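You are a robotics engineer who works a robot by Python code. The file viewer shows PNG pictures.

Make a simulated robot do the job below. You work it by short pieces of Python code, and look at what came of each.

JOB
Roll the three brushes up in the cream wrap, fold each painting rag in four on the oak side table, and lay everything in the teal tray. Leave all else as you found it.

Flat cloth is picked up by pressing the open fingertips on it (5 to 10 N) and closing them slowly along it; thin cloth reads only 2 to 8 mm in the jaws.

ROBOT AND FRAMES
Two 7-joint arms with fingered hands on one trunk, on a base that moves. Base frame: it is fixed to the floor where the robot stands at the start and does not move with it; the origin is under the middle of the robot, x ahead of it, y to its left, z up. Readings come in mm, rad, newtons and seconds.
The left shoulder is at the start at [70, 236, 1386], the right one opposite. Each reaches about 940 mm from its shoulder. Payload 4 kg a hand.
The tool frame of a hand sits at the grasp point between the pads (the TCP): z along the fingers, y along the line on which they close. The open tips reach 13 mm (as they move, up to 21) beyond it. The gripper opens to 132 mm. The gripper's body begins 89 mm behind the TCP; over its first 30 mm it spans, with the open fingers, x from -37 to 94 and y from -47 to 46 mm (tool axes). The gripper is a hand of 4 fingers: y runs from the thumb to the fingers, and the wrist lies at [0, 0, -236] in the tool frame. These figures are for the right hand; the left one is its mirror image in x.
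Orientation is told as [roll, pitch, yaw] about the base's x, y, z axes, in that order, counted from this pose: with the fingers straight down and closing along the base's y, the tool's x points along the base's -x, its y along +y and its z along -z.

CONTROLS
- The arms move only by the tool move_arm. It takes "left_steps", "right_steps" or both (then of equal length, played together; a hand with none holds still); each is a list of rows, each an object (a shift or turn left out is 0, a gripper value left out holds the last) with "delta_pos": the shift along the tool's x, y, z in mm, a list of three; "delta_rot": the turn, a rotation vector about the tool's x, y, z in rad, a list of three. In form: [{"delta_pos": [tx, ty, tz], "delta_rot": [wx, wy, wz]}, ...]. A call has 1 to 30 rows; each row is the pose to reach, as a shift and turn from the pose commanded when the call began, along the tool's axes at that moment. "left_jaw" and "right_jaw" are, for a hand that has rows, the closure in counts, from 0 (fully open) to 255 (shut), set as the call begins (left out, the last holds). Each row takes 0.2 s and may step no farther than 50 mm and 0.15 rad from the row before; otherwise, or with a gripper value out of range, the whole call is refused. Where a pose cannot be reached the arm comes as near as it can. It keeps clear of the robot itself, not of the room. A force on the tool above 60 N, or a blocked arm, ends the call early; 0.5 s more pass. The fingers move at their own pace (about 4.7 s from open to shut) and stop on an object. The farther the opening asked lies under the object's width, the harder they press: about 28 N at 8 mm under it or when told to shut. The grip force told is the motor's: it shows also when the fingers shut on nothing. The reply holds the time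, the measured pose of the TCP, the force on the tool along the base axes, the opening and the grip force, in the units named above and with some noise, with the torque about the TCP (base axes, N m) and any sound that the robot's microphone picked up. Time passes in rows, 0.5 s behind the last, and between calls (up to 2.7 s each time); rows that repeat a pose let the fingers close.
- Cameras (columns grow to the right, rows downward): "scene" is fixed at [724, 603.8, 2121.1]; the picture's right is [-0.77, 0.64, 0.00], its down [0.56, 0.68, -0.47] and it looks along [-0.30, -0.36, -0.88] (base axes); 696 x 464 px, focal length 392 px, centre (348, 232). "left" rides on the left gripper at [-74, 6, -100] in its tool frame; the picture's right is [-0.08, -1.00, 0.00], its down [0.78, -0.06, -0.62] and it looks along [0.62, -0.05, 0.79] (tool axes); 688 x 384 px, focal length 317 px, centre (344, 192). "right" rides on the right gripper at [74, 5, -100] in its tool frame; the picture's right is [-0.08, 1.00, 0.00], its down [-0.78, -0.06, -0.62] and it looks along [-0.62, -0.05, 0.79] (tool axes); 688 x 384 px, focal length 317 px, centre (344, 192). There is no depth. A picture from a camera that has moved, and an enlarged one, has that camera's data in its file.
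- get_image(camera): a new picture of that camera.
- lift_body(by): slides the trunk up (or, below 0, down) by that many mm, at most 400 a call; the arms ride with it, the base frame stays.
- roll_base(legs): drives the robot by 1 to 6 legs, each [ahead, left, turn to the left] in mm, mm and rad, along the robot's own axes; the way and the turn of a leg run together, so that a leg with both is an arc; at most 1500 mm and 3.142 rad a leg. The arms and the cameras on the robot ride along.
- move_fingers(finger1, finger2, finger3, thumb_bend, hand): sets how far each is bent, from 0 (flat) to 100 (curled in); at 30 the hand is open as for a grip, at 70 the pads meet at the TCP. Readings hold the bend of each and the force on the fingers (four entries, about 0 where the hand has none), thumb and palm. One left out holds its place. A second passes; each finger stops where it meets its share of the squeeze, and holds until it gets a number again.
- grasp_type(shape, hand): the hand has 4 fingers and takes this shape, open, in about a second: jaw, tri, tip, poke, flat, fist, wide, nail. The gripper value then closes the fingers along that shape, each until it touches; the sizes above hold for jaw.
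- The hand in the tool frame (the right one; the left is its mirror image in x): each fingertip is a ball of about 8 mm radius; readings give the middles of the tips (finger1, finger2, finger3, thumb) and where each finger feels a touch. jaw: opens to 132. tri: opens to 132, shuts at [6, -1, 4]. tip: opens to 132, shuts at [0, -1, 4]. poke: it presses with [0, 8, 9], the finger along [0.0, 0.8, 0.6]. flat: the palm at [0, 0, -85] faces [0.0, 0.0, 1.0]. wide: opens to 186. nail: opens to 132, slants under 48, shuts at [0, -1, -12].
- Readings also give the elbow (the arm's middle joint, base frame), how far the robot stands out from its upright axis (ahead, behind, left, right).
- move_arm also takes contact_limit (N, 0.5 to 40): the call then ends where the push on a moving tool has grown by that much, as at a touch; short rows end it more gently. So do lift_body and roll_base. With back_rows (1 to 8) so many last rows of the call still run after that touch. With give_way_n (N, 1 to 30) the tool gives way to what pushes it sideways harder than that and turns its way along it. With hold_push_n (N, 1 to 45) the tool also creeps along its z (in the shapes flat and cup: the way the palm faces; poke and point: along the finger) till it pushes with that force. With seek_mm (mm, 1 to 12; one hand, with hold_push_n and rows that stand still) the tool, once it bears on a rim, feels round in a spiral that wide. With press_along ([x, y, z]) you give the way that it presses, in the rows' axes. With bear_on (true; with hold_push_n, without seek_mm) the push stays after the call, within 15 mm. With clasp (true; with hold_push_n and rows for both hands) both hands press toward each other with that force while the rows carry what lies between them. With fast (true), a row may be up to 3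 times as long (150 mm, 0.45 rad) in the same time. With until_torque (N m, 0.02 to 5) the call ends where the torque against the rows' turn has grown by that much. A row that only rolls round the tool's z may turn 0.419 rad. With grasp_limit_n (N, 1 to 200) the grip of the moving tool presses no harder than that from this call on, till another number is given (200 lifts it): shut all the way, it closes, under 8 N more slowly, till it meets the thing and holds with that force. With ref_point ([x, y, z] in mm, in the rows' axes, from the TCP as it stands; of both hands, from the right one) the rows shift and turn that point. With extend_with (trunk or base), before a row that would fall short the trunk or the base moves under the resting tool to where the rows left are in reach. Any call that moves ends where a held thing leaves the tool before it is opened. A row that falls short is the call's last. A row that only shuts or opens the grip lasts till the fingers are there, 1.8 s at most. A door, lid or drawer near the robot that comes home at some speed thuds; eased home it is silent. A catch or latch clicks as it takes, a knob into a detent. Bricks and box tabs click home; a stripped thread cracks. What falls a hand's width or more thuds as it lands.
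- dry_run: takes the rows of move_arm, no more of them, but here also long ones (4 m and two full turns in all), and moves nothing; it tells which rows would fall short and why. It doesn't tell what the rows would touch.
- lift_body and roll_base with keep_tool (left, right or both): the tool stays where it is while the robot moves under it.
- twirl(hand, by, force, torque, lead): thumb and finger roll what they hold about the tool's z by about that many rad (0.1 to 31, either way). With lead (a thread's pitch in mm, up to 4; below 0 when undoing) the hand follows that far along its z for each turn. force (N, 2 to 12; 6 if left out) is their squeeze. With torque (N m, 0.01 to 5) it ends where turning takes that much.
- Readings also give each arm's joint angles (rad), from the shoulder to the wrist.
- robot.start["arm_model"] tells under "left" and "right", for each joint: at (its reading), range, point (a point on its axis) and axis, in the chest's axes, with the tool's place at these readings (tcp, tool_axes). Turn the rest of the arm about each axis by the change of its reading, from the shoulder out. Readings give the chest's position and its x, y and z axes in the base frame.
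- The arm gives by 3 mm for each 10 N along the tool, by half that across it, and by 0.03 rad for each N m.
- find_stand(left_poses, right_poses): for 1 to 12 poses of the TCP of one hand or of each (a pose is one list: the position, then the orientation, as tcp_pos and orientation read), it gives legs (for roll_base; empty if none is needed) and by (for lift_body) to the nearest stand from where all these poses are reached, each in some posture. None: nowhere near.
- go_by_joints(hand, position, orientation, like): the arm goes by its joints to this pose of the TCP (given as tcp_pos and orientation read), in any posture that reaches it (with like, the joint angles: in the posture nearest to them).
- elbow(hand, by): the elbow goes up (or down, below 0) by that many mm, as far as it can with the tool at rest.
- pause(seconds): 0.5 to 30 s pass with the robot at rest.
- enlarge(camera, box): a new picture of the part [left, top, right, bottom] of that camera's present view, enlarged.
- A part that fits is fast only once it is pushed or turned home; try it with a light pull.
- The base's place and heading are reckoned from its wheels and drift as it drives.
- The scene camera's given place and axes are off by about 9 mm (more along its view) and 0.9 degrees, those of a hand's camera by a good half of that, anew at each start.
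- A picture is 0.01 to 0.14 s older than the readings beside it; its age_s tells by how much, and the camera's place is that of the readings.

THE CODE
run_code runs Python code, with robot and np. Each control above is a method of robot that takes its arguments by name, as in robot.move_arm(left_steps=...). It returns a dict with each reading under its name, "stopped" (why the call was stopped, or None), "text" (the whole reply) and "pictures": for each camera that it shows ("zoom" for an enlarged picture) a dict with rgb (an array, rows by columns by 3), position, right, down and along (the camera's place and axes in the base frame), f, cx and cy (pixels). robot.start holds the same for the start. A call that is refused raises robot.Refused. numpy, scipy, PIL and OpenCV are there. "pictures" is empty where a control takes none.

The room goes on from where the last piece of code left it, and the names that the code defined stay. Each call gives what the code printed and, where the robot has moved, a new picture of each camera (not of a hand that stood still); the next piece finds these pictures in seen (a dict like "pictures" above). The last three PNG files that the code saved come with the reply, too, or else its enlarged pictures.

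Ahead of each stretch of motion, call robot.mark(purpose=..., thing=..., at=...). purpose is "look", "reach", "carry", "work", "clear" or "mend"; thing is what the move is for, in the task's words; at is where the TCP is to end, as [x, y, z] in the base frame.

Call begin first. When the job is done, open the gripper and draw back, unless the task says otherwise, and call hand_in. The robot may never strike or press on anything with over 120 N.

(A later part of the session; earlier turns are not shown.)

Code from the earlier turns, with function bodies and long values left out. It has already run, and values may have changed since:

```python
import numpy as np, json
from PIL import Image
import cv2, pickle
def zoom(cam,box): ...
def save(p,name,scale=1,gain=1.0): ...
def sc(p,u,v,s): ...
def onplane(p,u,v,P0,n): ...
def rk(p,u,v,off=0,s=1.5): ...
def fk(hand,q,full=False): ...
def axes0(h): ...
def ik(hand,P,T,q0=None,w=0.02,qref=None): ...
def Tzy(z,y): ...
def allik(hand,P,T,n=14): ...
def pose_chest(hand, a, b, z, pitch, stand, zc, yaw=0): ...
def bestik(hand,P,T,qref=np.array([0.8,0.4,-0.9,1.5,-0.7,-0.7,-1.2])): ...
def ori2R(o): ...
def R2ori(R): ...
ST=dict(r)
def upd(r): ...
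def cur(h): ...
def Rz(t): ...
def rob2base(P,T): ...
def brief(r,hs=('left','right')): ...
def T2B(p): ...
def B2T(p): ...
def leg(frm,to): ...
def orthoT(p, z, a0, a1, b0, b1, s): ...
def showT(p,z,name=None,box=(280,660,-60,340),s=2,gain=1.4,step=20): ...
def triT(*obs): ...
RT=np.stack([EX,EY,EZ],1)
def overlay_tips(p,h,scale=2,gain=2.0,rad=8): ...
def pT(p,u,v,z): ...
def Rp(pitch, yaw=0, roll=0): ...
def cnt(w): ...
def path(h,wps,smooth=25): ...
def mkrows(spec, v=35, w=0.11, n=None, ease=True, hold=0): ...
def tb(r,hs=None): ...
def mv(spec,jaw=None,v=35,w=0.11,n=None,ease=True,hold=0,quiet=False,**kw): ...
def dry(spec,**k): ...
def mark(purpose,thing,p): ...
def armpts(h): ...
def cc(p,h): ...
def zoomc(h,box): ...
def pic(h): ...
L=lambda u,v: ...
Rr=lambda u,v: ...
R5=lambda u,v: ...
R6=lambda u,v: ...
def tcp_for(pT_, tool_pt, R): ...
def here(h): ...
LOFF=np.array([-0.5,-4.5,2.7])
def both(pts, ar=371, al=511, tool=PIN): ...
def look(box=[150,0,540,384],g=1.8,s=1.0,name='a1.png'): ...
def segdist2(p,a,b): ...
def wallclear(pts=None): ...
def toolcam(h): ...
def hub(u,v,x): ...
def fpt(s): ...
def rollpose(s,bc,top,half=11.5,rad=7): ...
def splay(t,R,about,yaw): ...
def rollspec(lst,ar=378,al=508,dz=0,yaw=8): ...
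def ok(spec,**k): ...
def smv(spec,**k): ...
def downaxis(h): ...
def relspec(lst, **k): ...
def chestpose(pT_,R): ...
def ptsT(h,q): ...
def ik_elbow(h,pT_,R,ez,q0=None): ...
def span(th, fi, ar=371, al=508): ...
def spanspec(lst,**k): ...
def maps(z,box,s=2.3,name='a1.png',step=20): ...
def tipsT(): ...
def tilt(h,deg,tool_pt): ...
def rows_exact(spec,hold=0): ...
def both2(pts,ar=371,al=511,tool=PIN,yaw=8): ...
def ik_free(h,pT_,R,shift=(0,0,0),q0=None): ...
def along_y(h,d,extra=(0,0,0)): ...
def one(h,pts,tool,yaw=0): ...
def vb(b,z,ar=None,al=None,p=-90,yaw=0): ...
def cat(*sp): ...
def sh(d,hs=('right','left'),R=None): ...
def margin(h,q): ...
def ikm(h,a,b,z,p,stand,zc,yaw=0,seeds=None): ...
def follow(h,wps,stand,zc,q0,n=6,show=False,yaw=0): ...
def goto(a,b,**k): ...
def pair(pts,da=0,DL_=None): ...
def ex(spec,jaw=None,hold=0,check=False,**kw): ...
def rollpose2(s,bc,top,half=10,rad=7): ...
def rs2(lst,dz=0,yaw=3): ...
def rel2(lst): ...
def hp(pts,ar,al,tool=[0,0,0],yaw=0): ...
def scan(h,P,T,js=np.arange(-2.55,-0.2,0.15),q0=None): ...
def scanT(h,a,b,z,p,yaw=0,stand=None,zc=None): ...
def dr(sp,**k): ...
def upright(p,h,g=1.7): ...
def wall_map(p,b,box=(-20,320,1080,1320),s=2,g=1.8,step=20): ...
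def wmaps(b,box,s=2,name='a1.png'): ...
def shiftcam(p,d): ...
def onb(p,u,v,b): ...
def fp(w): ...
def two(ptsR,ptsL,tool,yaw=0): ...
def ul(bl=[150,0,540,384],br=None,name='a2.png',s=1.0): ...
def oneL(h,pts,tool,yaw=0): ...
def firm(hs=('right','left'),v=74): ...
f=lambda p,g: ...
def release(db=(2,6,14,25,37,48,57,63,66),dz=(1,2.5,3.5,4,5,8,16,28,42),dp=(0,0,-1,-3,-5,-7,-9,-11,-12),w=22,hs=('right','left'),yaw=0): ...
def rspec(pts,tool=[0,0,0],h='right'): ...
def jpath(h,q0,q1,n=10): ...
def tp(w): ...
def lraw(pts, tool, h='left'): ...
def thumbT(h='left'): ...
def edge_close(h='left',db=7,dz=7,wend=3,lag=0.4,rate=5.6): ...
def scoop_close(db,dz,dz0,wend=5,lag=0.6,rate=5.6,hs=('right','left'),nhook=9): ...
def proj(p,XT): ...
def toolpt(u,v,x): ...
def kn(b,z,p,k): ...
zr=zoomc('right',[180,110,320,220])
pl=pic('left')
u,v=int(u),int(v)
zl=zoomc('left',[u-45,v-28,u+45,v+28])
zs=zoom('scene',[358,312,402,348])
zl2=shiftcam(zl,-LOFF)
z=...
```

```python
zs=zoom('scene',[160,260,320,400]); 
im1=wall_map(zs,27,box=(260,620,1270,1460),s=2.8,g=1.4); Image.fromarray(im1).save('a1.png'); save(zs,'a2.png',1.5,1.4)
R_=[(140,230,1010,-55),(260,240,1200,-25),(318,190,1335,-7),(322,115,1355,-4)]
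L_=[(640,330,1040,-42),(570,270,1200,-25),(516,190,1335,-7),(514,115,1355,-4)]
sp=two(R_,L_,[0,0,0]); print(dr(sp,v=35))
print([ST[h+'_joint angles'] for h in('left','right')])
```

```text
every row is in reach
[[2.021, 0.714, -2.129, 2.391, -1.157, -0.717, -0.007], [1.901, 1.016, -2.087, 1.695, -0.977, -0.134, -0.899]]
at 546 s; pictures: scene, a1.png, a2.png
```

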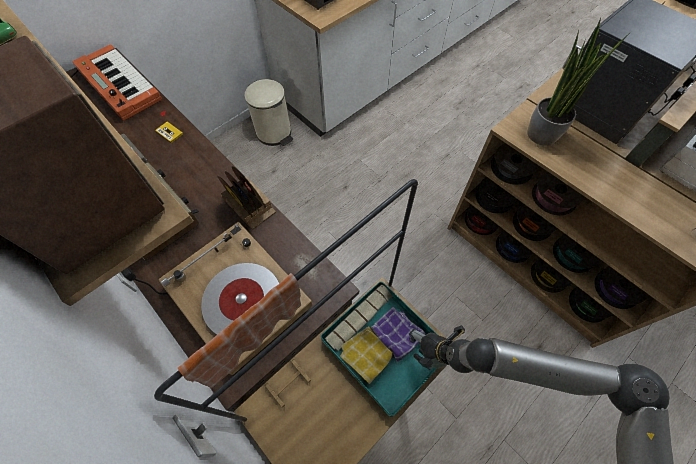

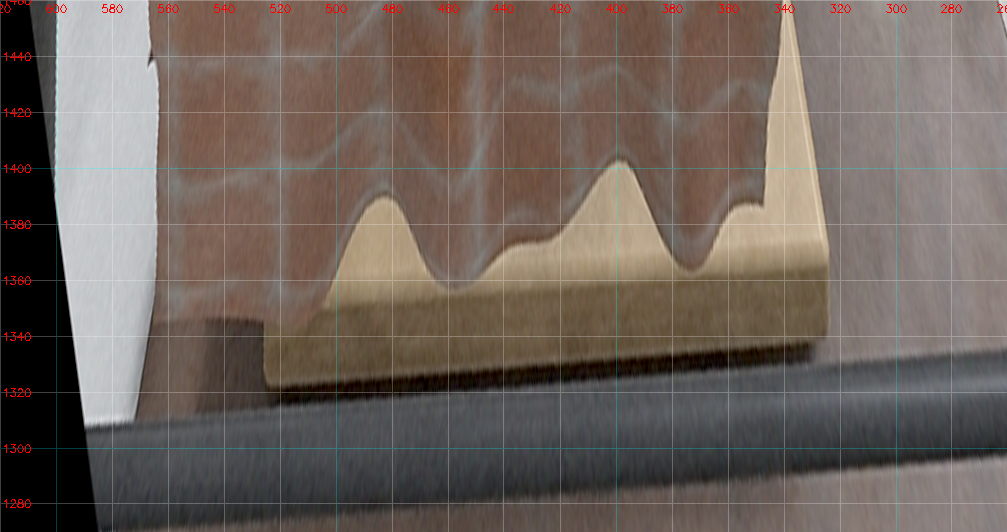

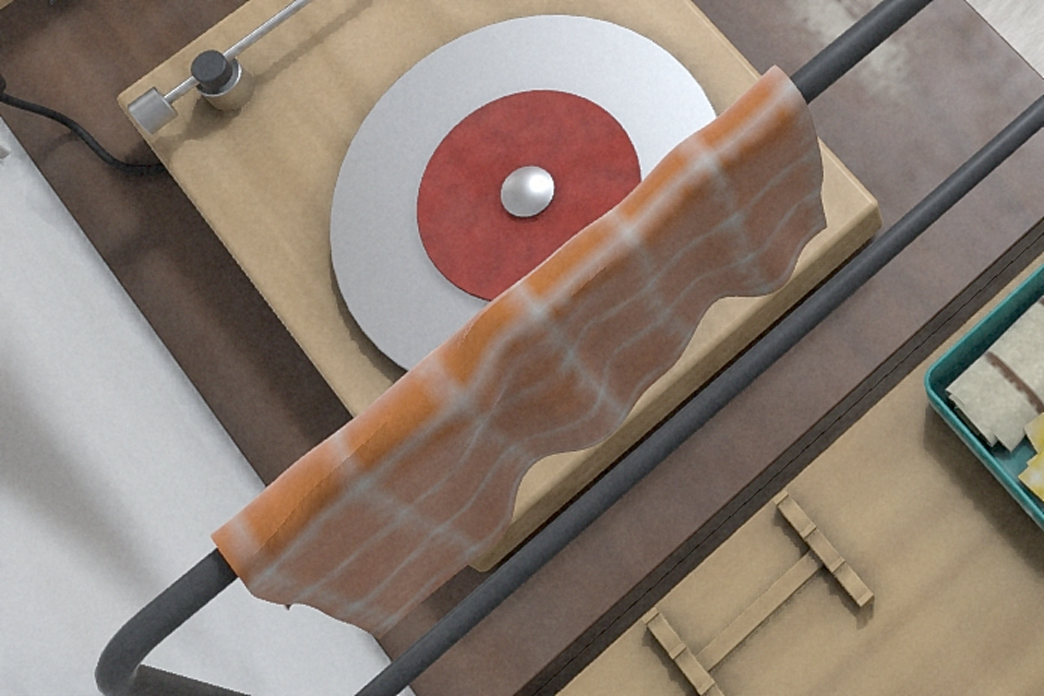

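```python
R_=[(130,230,1010,-56),(270,240,1200,-25),(350,190,1335,-7),(354,125,1355,-4)]
L_=[(645,330,1040,-42),(575,275,1200,-25),(516,190,1335,-7),(512,125,1355,-4)]
sp=two(R_,L_,[0,0,0]); print(dr(sp,v=35))
mark('reach','orange painting rag',[354,125,1355])
smv(sp,v=33,jaw={'left':84,'right':84},grasp_limit_n=10)
pl,pr=wmaps(27,(280,640,1290,1490),s=2)
Image.fromarray(np.hstack([upright(pl,'left',2.0),upright(pr,'right')])).save('a2.png')
```

```text
every row is in reach
right t=551.4 T=[ 353.1  124.5 1355.3] pitch=-3.9 F=[-0.9  0.4 -0.3] w=81.4 g=0.0 ff=[0.0, 0.0, 0.1, 0.0, 0.0, 0.0] q=[ 2.29  0.53 -1.92  1.84 -0.98 -0.85 -0.39] el=[  80.  540. 1441.]
left t=551.4 T=[ 514.8  120.3 1357.1] pitch=-3.9 F=[ 0.1 -1.1 -0.2] w=80.7 g=0.0 ff=[0.1, 0.0, 0.0, 0.0, 0.0, 0.0] q=[ 2.38  0.27 -2.05  1.72 -0.94 -0.75 -0.22] el=[ 768.  554. 1480.]
at 551 s; pictures: scene, right, left, a1.png, a2.png
```

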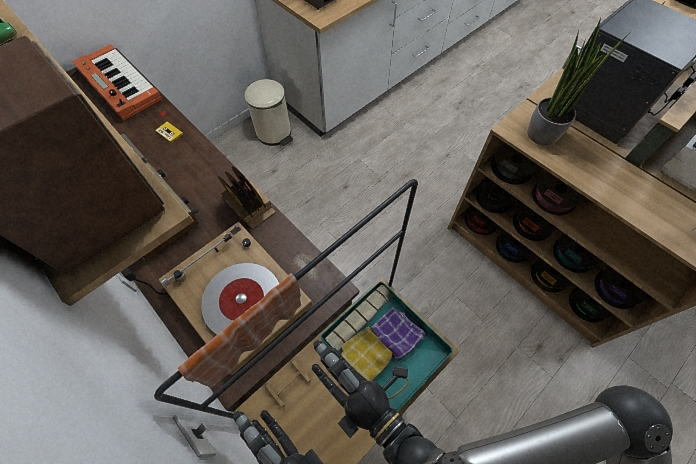

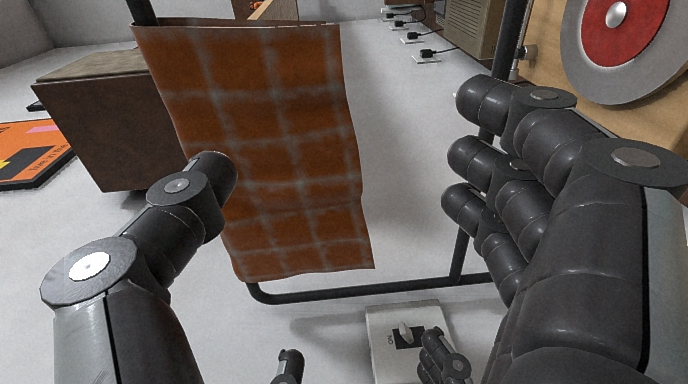

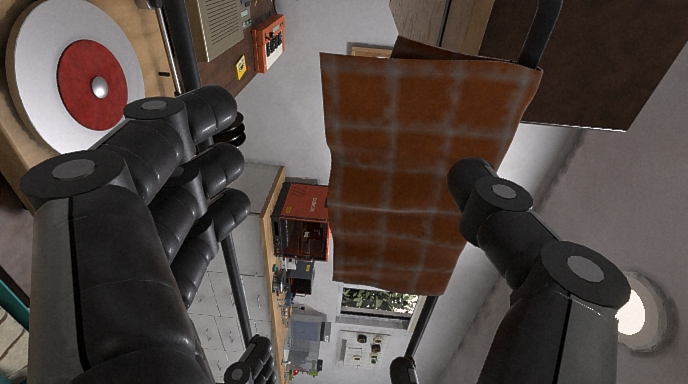

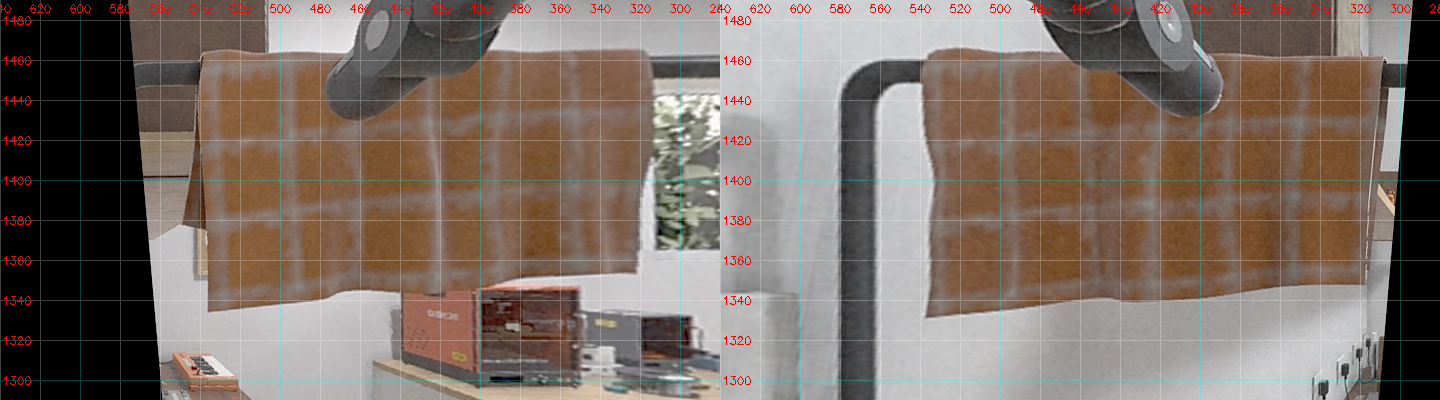

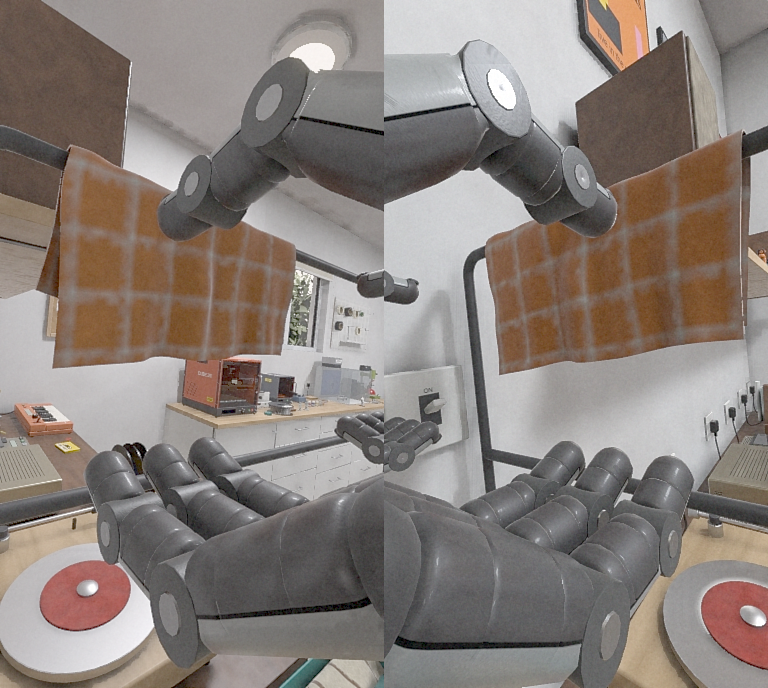

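```python
pl2=shiftcam(pl,-LOFF)
print('L corner',triT((pl2,320.5,52.5),(pr,374,268.5)),'R corner',triT((pl2,332.5,280),(pr,340,25)))
zs=zoom('scene',[160,400,250,464]); save(zs,'a3.png',1.2,1.2)
zr=zoomc('right',[340,270,500,384]); save(zr,'a2.png',1.3,1.5)
a=ul([290,20,430,300],s=1.3,name='a1.png')
```

```text
L corner (array([ 535.9,   28.5, 1332. ]), [0.1, 0.1]) R corner (array([ 318.3,   28.2, 1349.2]), [2.0, 2.0])
at 551 s; pictures: a3.png, a2.png, a1.png
```

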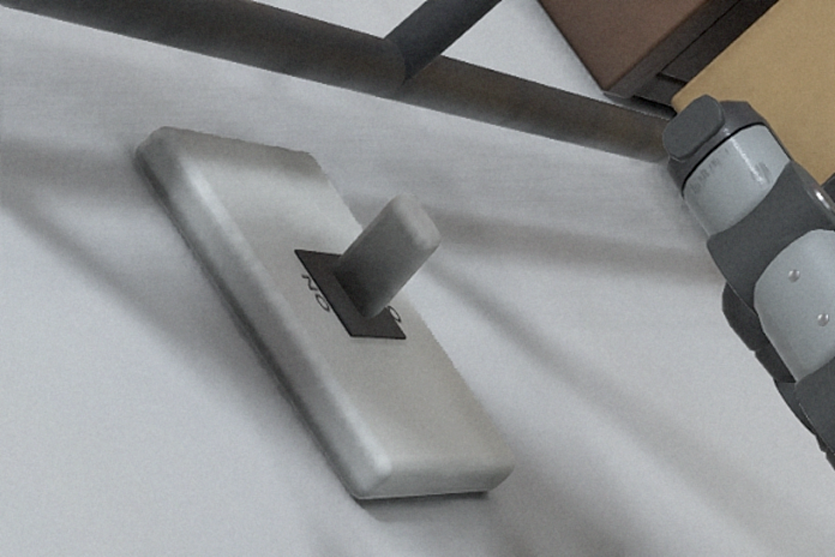

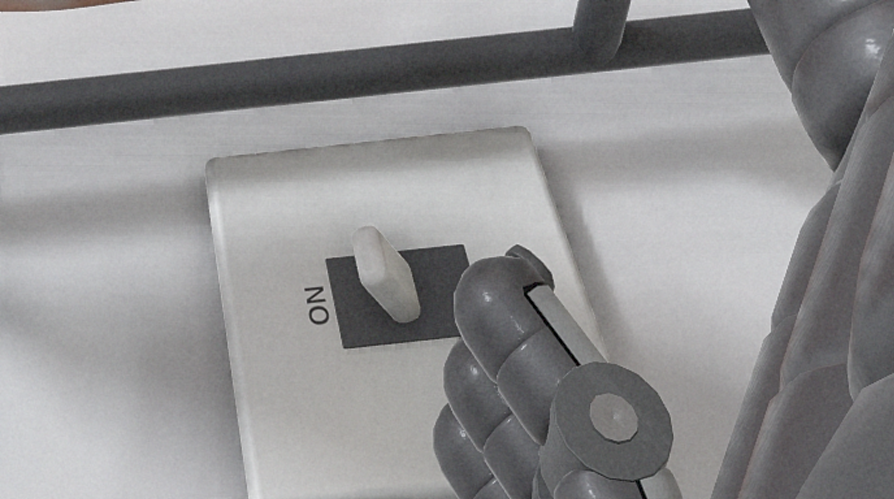

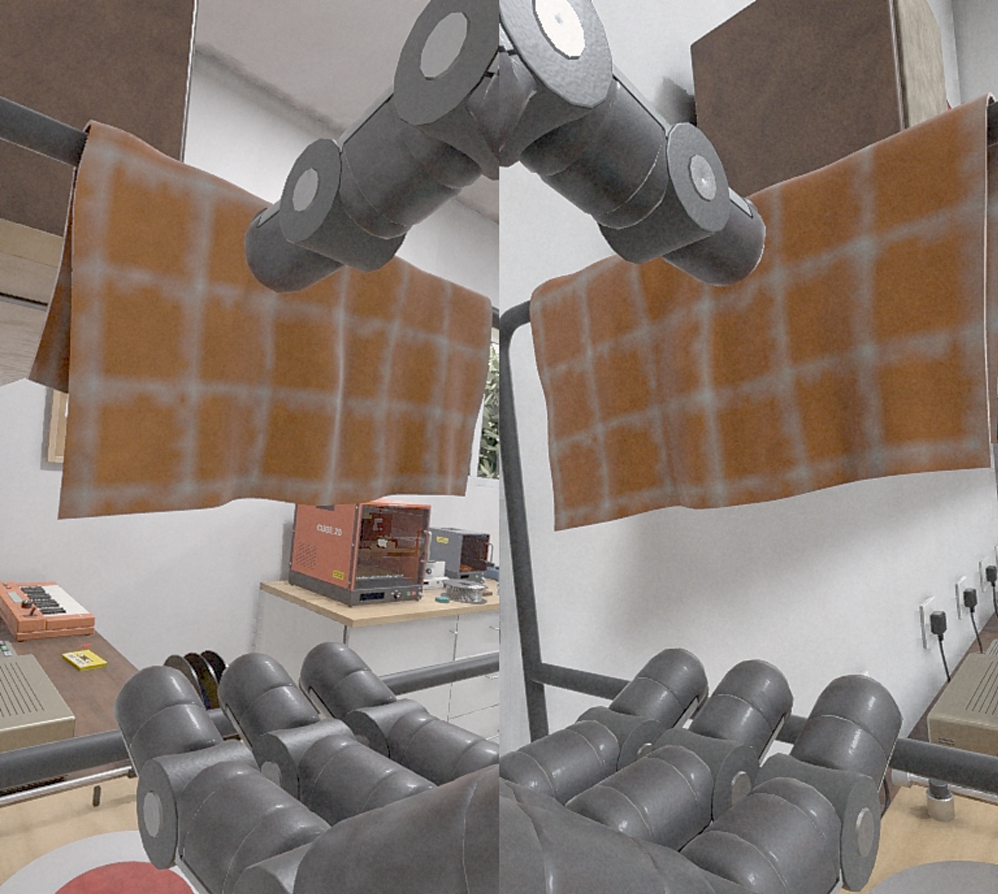

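```python
zs2=zoom('scene',[160,330,260,400])
for nm,s_,r_ in[('tip',(415,215),(368,250)),('plate top far',(165,135),(214,162)),('plate bot far',(312,153),(525,132)),('junction',(405,70),(600,55)),('sq top far',(295,250),(326,258)),('sq top near',(350,336),(343,348))]:
    print(nm,triT((zs,s_[0]/1.2,s_[1]/1.2),(zr,r_[0]/1.3,r_[1]/1.3)))
# scene ray through the rag's left corner, for a local offset
zs3=zoom('scene',[160,260,320,400]); print(pT(zs3,383/1.5,637/1.5,1332),pT(zs3,827/1.5,228/1.5,1349), pT(zs3,383/1.5,637/1.5,1303),pT(zs3,827/1.5,228/1.5,1320))
zr2=zoomc('right',[340,290,520,384]); save(zr2,'a2.png',1.3,1.5)
```

```text
tip (array([ 612.7,   56.2, 1306. ]), [5.8, 5.8])
plate top far (array([ 635.1,   15.9, 1339.2]), [7.3, 7.3])
plate bot far (array([ 634.9,   15.9, 1252.5]), [6.4, 6.4])
junction (array([ 613.3,    9.2, 1232. ]), [6.9, 6.9])
sq top far (array([ 633.2,   46.7, 1314. ]), [6.3, 6.3])
sq top near (array([ 633.6,   69. , 1314.3]), [5.5, 5.5])
[ 566.    23.9 1332. ] [ 343.3   15.8 1349. ] [ 570.8   15.2 1303. ] [ 339.9    6.6 1320. ]
at 551 s; pictures: a2.png
```

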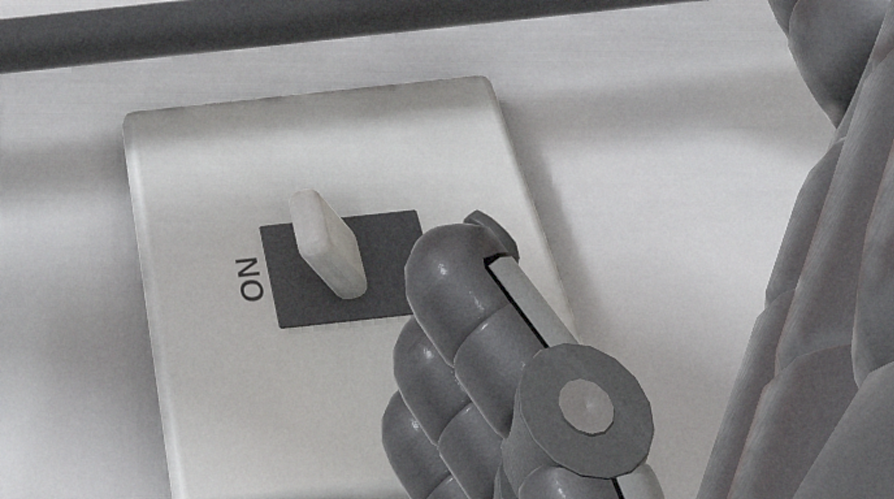

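```python
zsc=shiftcam(zs,[-31.5,3,0])
for nm,s_,r_ in[('tip',(415,215),(368,250)),('plate top far',(165,135),(214,162)),('plate bot far',(312,153),(525,132)),('junction',(405,70),(600,55)),('sq top far',(295,250),(326,258)),('sq top near',(350,336),(343,348))]:
    print(nm,triT((zsc,s_[0]/1.2,s_[1]/1.2),(zr,r_[0]/1.3,r_[1]/1.3)))
print('plate top near',pT(zsc,385/1.2,470/1.2,1341),'wall at plate',pT(zsc,357/1.2,497/1.2,1341))
# right hand's camera housing as seen by the scene camera, for its size
zc=zoom('scene',[360,350,430,410]); save(zc,'a1.png',1.3,1.4)
zl=zoomc('left',[200,300,460,384]); save(zl,'a2.png',1.5,1.8)
```

```text
tip (array([ 582.6,   65.8, 1310.8]), [0.1, 0.1])
plate top far (array([ 606.4,   25.7, 1341.2]), [0.3, 0.3])
plate bot far (array([ 604.5,   27.2, 1261.2]), [0.1, 0.1])
junction (array([ 583.1,   21.4, 1242.8]), [0.2, 0.2])
sq top far (array([ 603.3,   56.1, 1317.9]), [0.4, 0.4])
sq top near (array([ 603.1,   77.7, 1318.2]), [0.4, 0.4])
plate top near [ 604.8  108.4 1341. ] wall at plate [ 611.4  108.7 1341. ]
at 551 s; pictures: a1.png, a2.png
```

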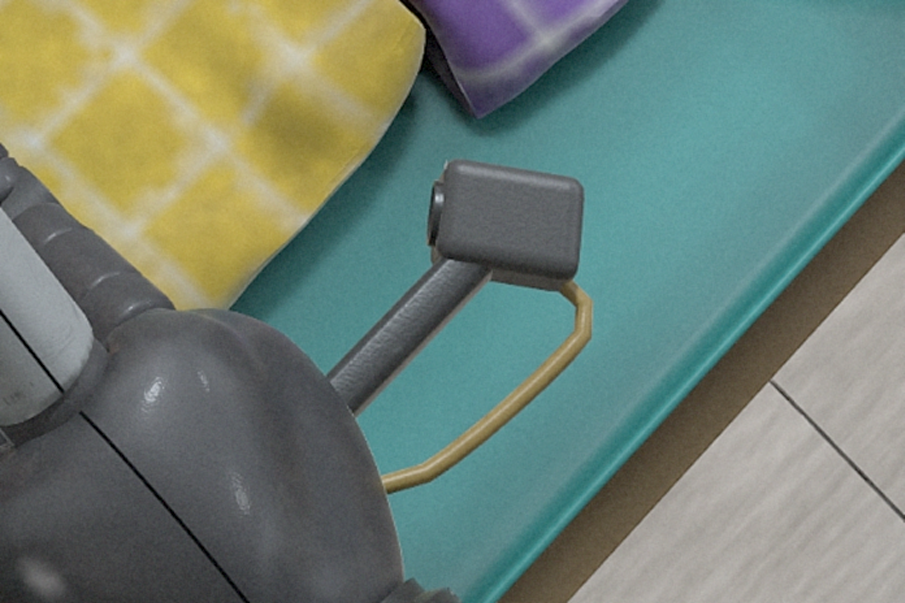

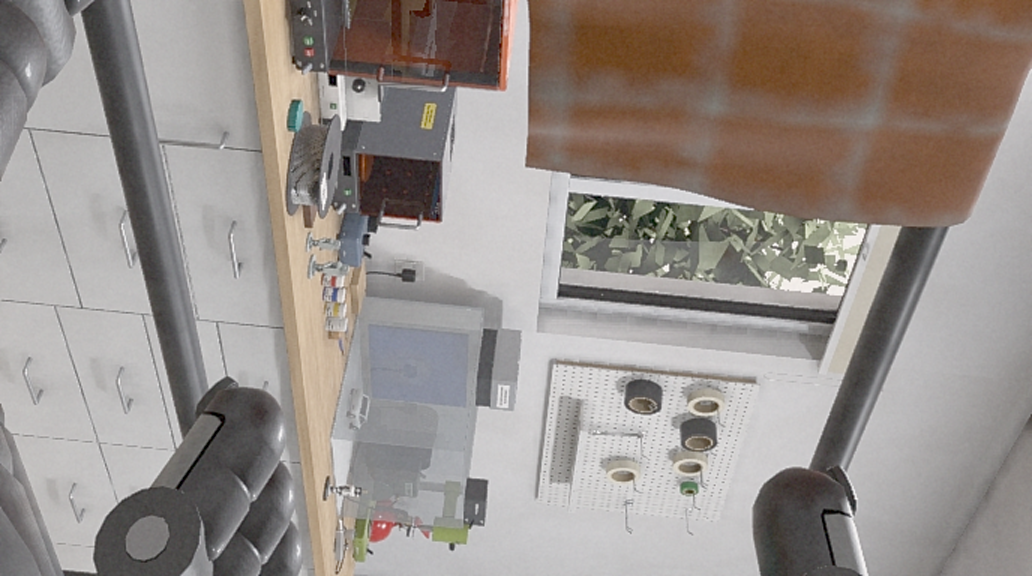

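```python
zr=zoomc('right',[250,0,370,67]); save(zr,'a1.png',1.6,1.7)
zl=zoomc('left',[310,20,440,93]); save(zl,'a2.png',1.6,2.0)
zs=zoom('scene',[255,262,315,315]); save(zs,'a3.png',1.3,1.4)
```

```text
at 551 s; pictures: a1.png, a2.png, a3.png
```

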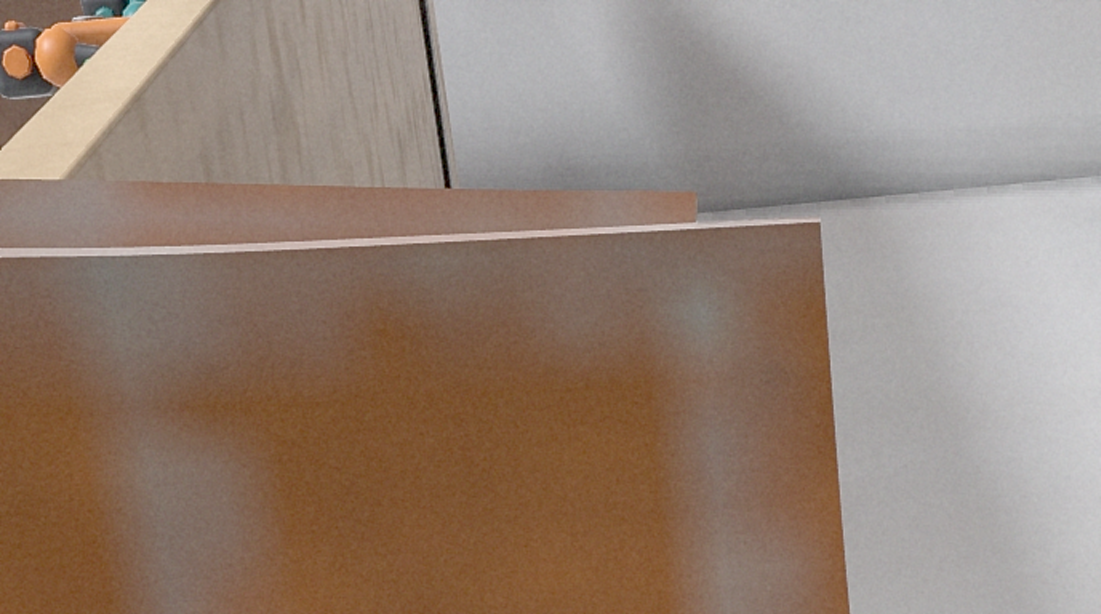

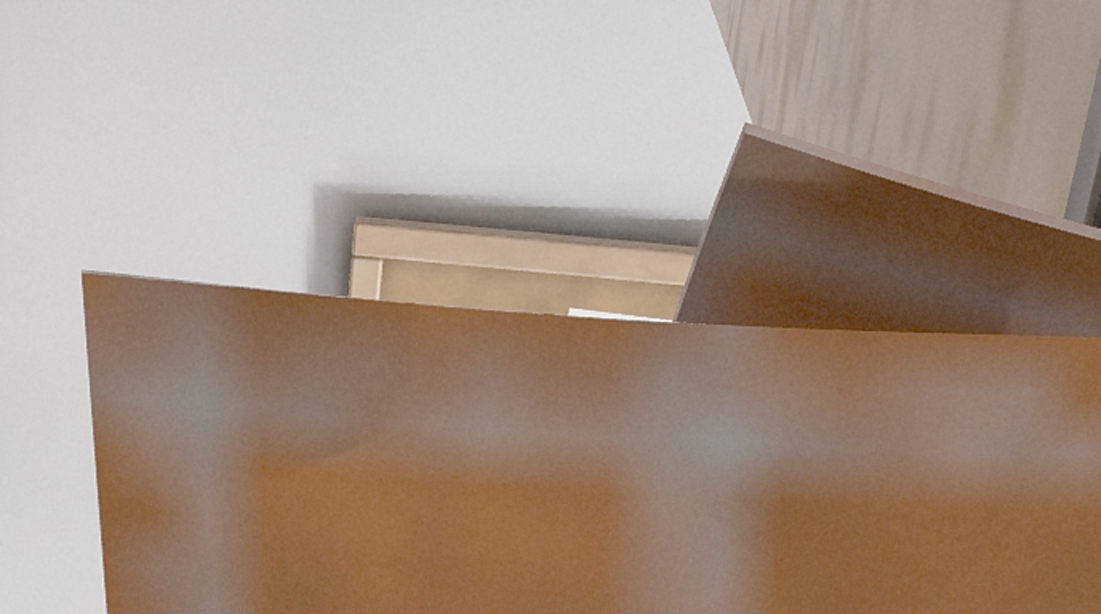

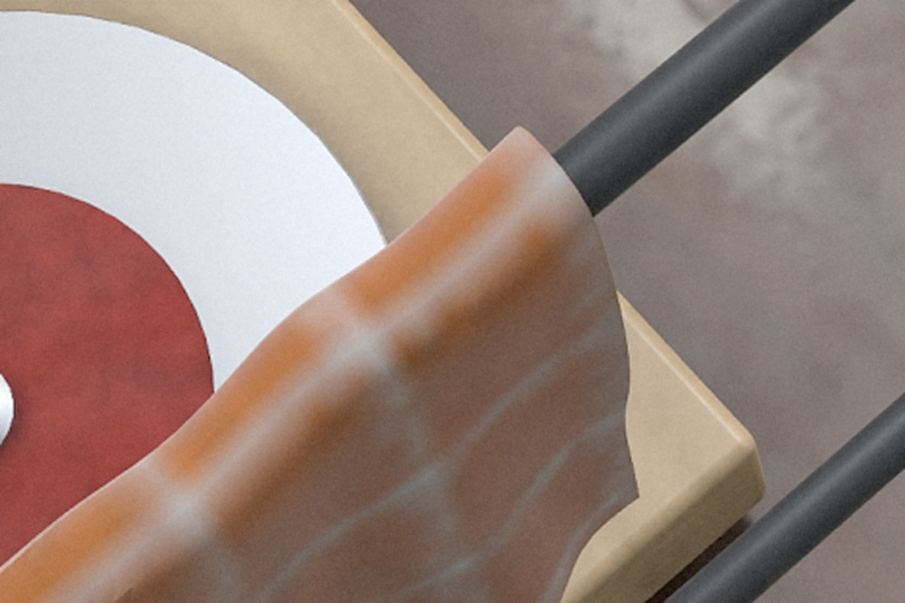

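```python
print('front R',onb(zr,820/1.6,222/1.6,28),'back R',[onb(zr,696/1.6,192/1.6,b) for b in(10,0,-8)])
zl2=shiftcam(zl,-LOFF)
print('front L',onb(zl2,83/1.6,270/1.6,28.5),'back L',[onb(zl2,745/1.6,124/1.6,b) for b in(10,0,-8)])
# front edge along the right grip zone
im=pr['rgb'].astype(int)
for v in(30,60,90,120,150,180,210,240,260):
    row=im[v,300:420]; m=(row[:,0]-row[:,2]>12); u=300+np.max(np.where(m)[0]); print(v,u,onb(pr,u+.5,v,27))
```

```text
front R [ 317.9   28.  1347.5] back R [array([ 318.6,   10. , 1354.8]), array([ 320.2,    0. , 1354.8]), array([ 321.5,   -8. , 1354.7])]
front L [ 536.    28.5 1331.3] back L [array([ 545.9,   10. , 1377.6]), array([ 544. ,    0. , 1378.6]), array([ 542.4,   -8. , 1379.4])]
30 339 [ 321.1   27.  1347.7]
60 342 [ 337.6   27.  1347.3]
90 345 [ 356.1   27.  1346.8]
120 352 [ 377.2   27.  1343.6]
150 358 [ 401.1   27.  1340.6]
180 362 [ 428.3   27.  1338.8]
210 363 [ 459.4   27.  1339.3]
240 369 [ 496.4   27.  1335.2]
260 373 [ 524.8   27.  1332.1]
at 551 s; pictures: none, as the robot has not moved
```

```python
T_=fp(82)
def RL(R_,L_,tool=[0,0,0]): return {**rspec(R_,tool,'right'),**rspec(L_,tool,'left')}
print(B2T(cur('right')[0]+cur('right')[1]@np.array(T_)).round(1),B2T(cur('left')[0]+cur('left')[1]@np.array(T_)).round(1))
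sp=RL([(347,80,1314,6,0),(344,40,1322,17,0),(344,14,1329,22,0)],[(509,80,1304,6,5),(509,40,1308,17,6),(509,8,1314,22,6)],T_)
full=cat(sp,RL([(344,6,1350,22,0)],[(509,3,1339,22,6)],T_))
print(dr(full,v=18,w=0.09))
for P,R in full['left']:
    print('cam corner',(P-LOFF+RT.T@R@np.array([-96,6,-118.])).round(), 'cam front',(P-LOFF+RT.T@R@np.array([-84,6,-92.])).round())
```

```text
[ 353.   123.4 1305.8] [ 514.7  119.2 1307.6]
every row is in reach
cam corner [ 594.  214. 1334.] cam front [ 584.  187. 1337.]
cam corner [ 591.  179. 1314.] cam front [ 582.  153. 1321.]
cam corner [ 591.  147. 1308.] cam front [ 581.  122. 1318.]
cam corner [ 591.  142. 1333.] cam front [ 581.  117. 1343.]
at 551 s; pictures: scene
```

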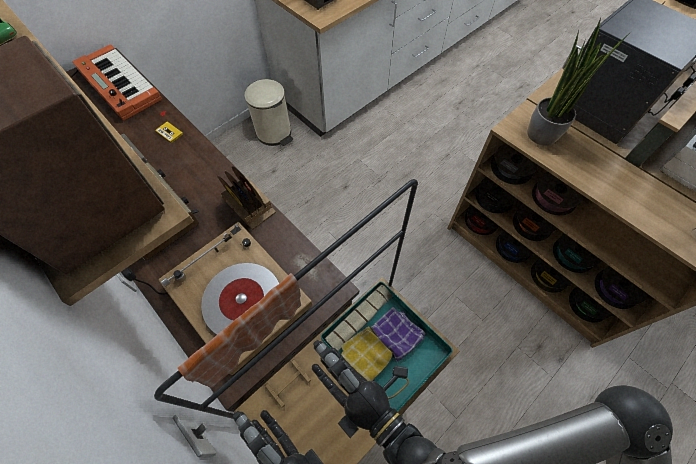

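```python
mark('reach','orange painting rag',full['right'][-1][0])
smv(sp,v=16,w=0.09); tipsT()
a=ul([160,0,480,300],s=1.4,name='a1.png')
zr_b=zoomc('right',[230,0,480,140]); save(zr_b,'a2.png',1.6,1.7)
```

```text
right t=554.0 T=[ 343.9   36.  1373.3] pitch=21.8 F=[-1.3  0.5 -1. ] w=81.8 g=0.0 ff=[0.0, 0.0, 0.0, 0.1, 0.0, 0.1] q=[ 2.25  0.35 -2.47  1.58  0.13 -1.14 -0.87] el=[ 132.  511. 1434.]
left t=554.0 T=[ 507.1   26.1 1361.9] pitch=21.9 F=[ 0.3 -1.1  0. ] w=81.0 g=0.1 ff=[0.1, 0.0, 0.0, 0.0, 0.0, 0.1] q=[ 2.19 -0.03 -2.39  1.31 -0.59 -1.14 -0.23] el=[ 672.  504. 1427.]
left [array([ 532. ,    5.5, 1317.5]), array([ 509.4,    2.8, 1317.2]), array([ 487.3,    2.2, 1317.9]), array([ 505.5,   41.4, 1411. ])] tq [-0.01 -0.03 -0.05]
right [array([ 321. ,   13.4, 1328.8]), array([ 344. ,   12.6, 1328.7]), array([ 366.6,   11.7, 1328.6]), array([ 343.1,   50.9, 1422.1])] tq [-0.22  0.06  0.32]
at 554 s; pictures: scene, right, left, a1.png, a2.png
```

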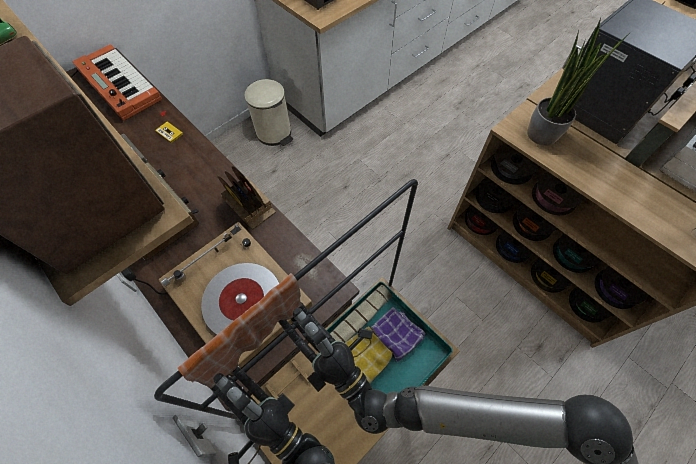

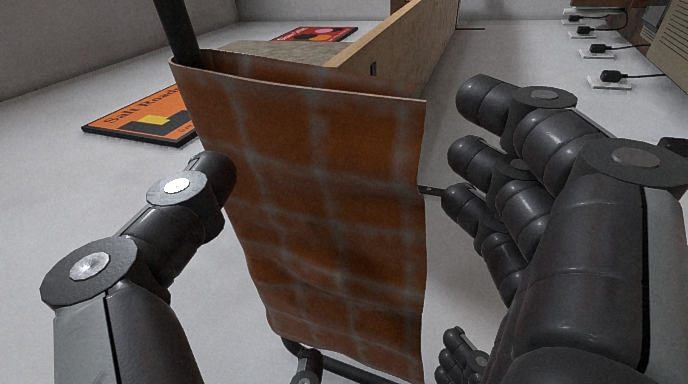

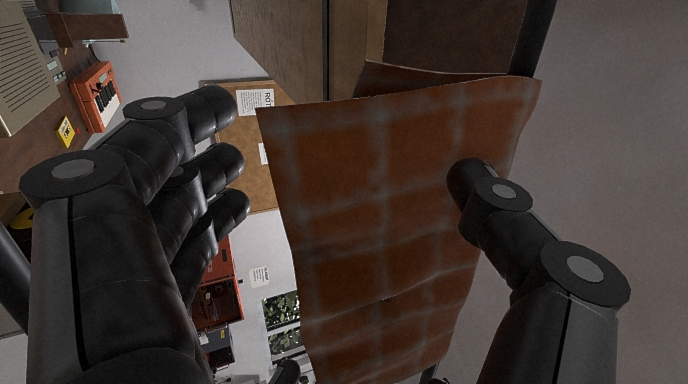

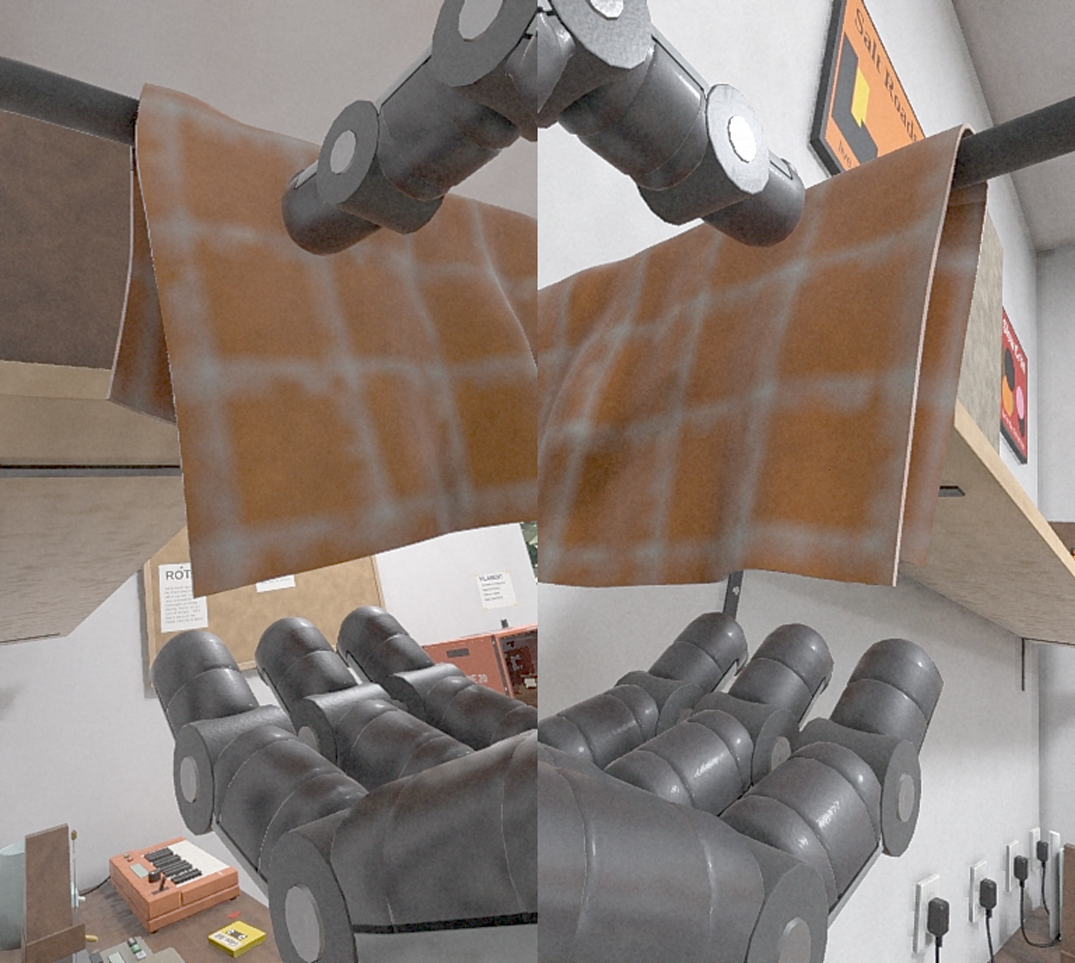

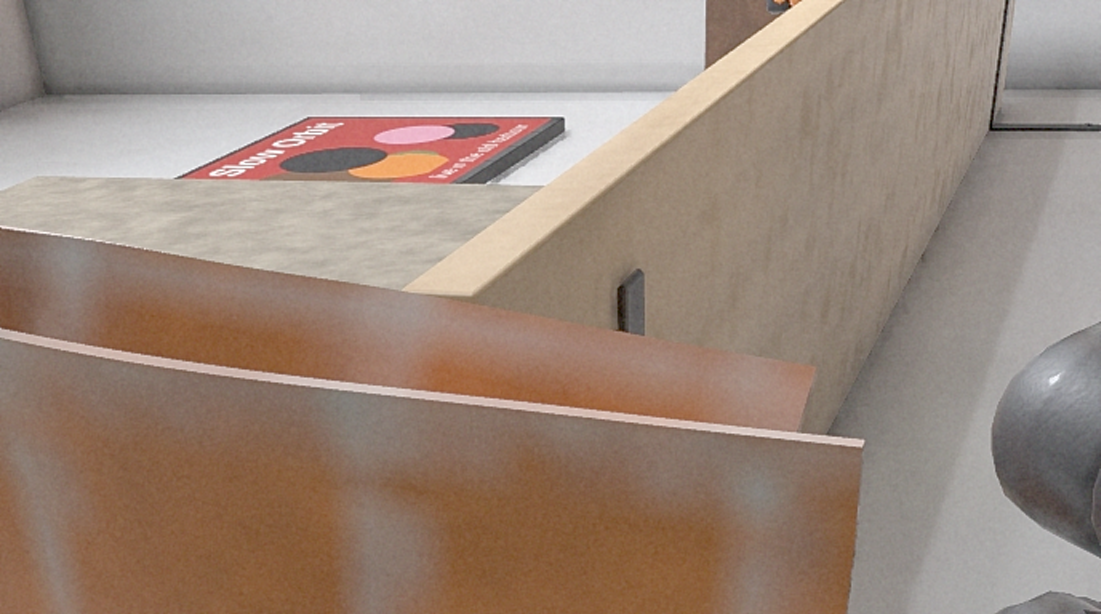

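```python
print('front R',triT((zr,820/1.6,222/1.6),(zr_b,863/1.6,441/1.6)),'back R',triT((zr,696/1.6,192/1.6),(zr_b,814/1.6,367/1.6)))
pl_b=pic('left'); print('front L (left frame)',triT((zl,83/1.6,270/1.6),(pl_b,256.5,108)),'back L',triT((zl,745/1.6,124/1.6),(pl_b,365,61)))
print([onb(zr_b,863/1.6,441/1.6,b) for b in(20,25,30)],[onb(pl_b,256.5,108,b) for b in(20,24,28)])
```

```text
front R (array([ 321. ,   13.1, 1346.4]), [0.6, 0.6]) back R (array([ 321.5,   -5.3, 1354.3]), [0.6, 0.6])
front L (left frame) (array([ 533.3,   14.3, 1332.9]), [0.4, 0.4]) back L (array([ 544.5,   -0.9, 1380.9]), [0.3, 0.3])
[array([ 318.5,   20. , 1344.9]), array([ 316.5,   25. , 1344.1]), array([ 314.4,   30. , 1343.4])] [array([ 535.5,   20. , 1332.3]), array([ 536.8,   24. , 1331.8]), array([ 538.1,   28. , 1331.3])]
at 554 s; pictures: none, as the robot has not moved
```

```python
sp=RL([(344,7,1331,22,0),(344,3,1336,22,0),(344,3,1343,22,0),(344,3,1348,22,0),(344,3,1349,22,0)],[(508,4,1317,22,6),(508,1,1323,22,6),(508,1,1332,22,6),(508,1,1338,22,6),(508,1,1339,22,6)],T_)
ex(sp,check=True); tipsT()
a=ul([160,50,330,270],s=1.4,name='a1.png')
```

```text
right t=556.1 T=[ 344.1   26.5 1393.9] pitch=21.8 F=[-1.4  0.5 -0.6] w=81.8 g=0.1 ff=[0.0, 0.0, 0.0, 0.0, 0.0, 0.1] q=[ 2.19  0.41 -2.34  1.52  0.19 -1.08 -1.05] el=[ 114.  505. 1415.]
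left t=556.1 T=[ 504.8   19.6 1385.2] pitch=22.2 F=[ 0.1 -1.7  0. ] w=81.0 g=0.0 ff=[0.0, 0.0, 0.1, 0.1, 0.0, 0.0] q=[ 2.19  0.01 -2.34  1.27 -0.5  -1.12 -0.38] el=[ 683.  504. 1428.]
left [array([ 530.1,   -1.3, 1341.1]), array([ 507.5,   -4. , 1340.7]), array([ 485.4,   -4.6, 1341.1]), array([ 502.9,   35.1, 1434.2])] tq [-0.05 -0.02 -0.03]
right [array([ 321.1,    3.9, 1349.4]), array([ 344.1,    3.1, 1349.3]), array([ 366.7,    2.2, 1349.2]), array([ 343.3,   41.4, 1442.7])] tq [-0.16  0.08  0.33]
at 556 s; pictures: scene, right, left, a1.png
```

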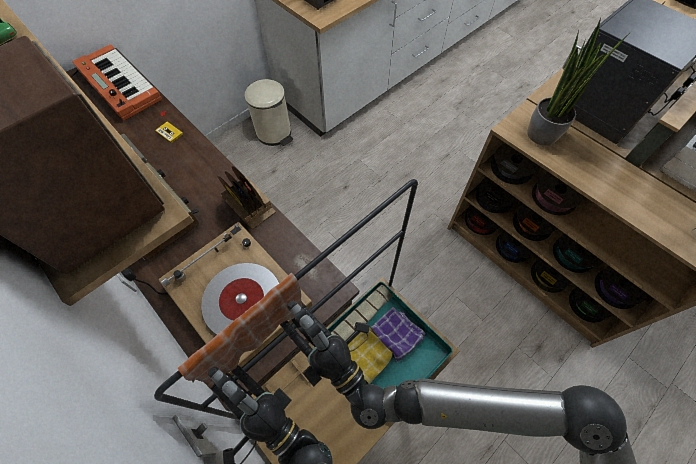

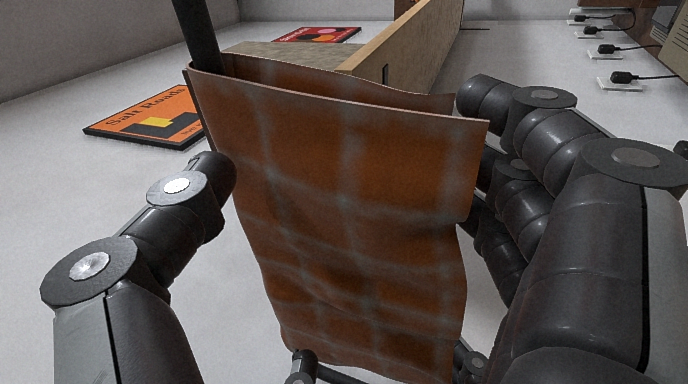

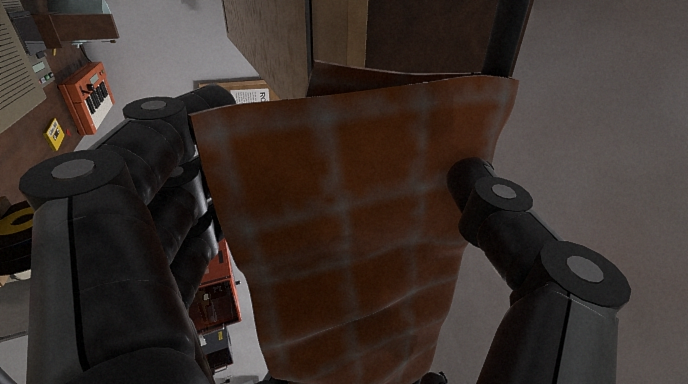

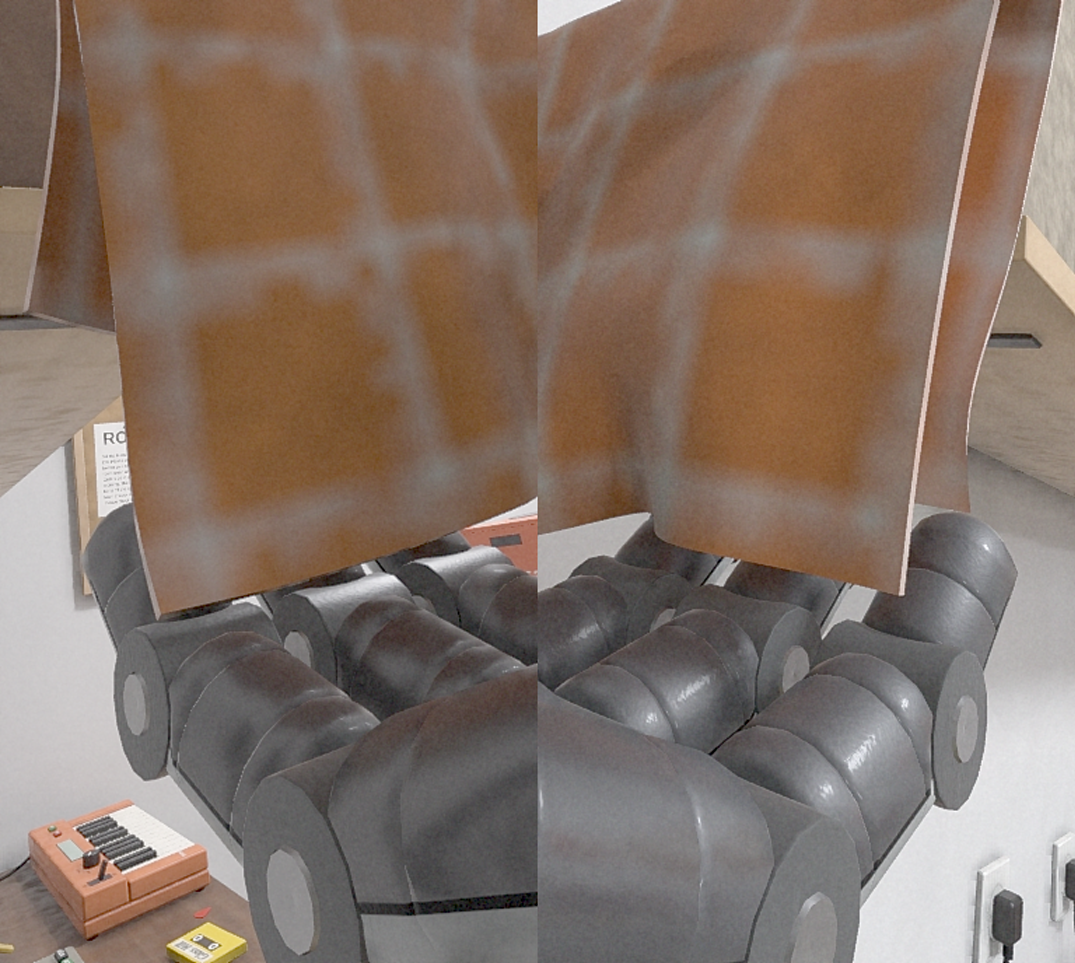

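```python
zr_c=zoomc('right',[400,60,540,138]); save(zr_c,'a2.png',1.3,1.7)
pr_c=pic('right'); pl_c=pic('left')
print('front R',triT((zr_b,863/1.6,441/1.6),(pr_c,488.5,120)),'back R',triT((zr_b,814/1.6,367/1.6),(pr_c,456,93)))
print('front L',triT((pl_b,256.5,108),(pl_c,189.5,113.5)))
```

```text
front R (array([ 319.1,   20.1, 1345. ]), [0.6, 0.6]) back R (array([ 331.8,  -31.9, 1358.9]), [0.1, 0.1])
front L (array([ 529.2,   -0.9, 1334.9]), [0.3, 0.3])
at 556 s; pictures: a2.png
```

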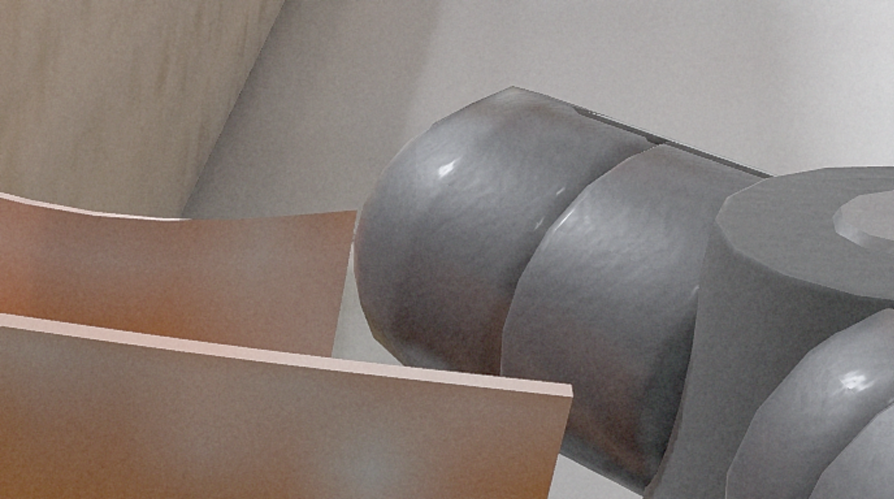

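```python
scoop_close({'right':34,'left':35},{'right':5.5,'left':3},{'right':-2,'left':-1}); tipsT()
a=ul([220,50,460,290],s=1.4,name='a1.png')
```

```text
right t=559.7 T=[ 344.6   46.7 1361.4] pitch=22.1 F=[-1.5  0.3 -0.7] w=3.3 g=1.3 ff=[0.0, 0.0, 0.1, 0.1, 0.1, 0.0] q=[ 2.13  0.44 -2.36  1.61  0.41 -1.15 -1.25] el=[ 103.  499. 1398.]
left t=559.7 T=[ 506.9   39.8 1351.8] pitch=22.3 F=[ 0.1 -1.2  0.1] w=1.9 g=0.3 ff=[0.0, 0.0, 0.0, 0.0, 0.1, 0.1] q=[ 2.16  0.04 -2.32  1.38 -0.53 -1.23 -0.35] el=[ 694.  499. 1421.]
left [array([ 531.1,   34.2, 1345.3]), array([ 508.3,   31.5, 1345.1]), array([ 484.7,   29.8, 1346.3]), array([ 506.8,   40.5, 1362. ])] tq [-0.02  0.   -0.01]
right [array([ 321.3,   39.1, 1356.2]), array([ 344.5,   39.4, 1355. ]), array([ 366.7,   39.2, 1356.4]), array([ 344.4,   49. , 1373.1])] tq [-0.18  0.09  0.35]
at 560 s; pictures: scene, right, left, a1.png
```

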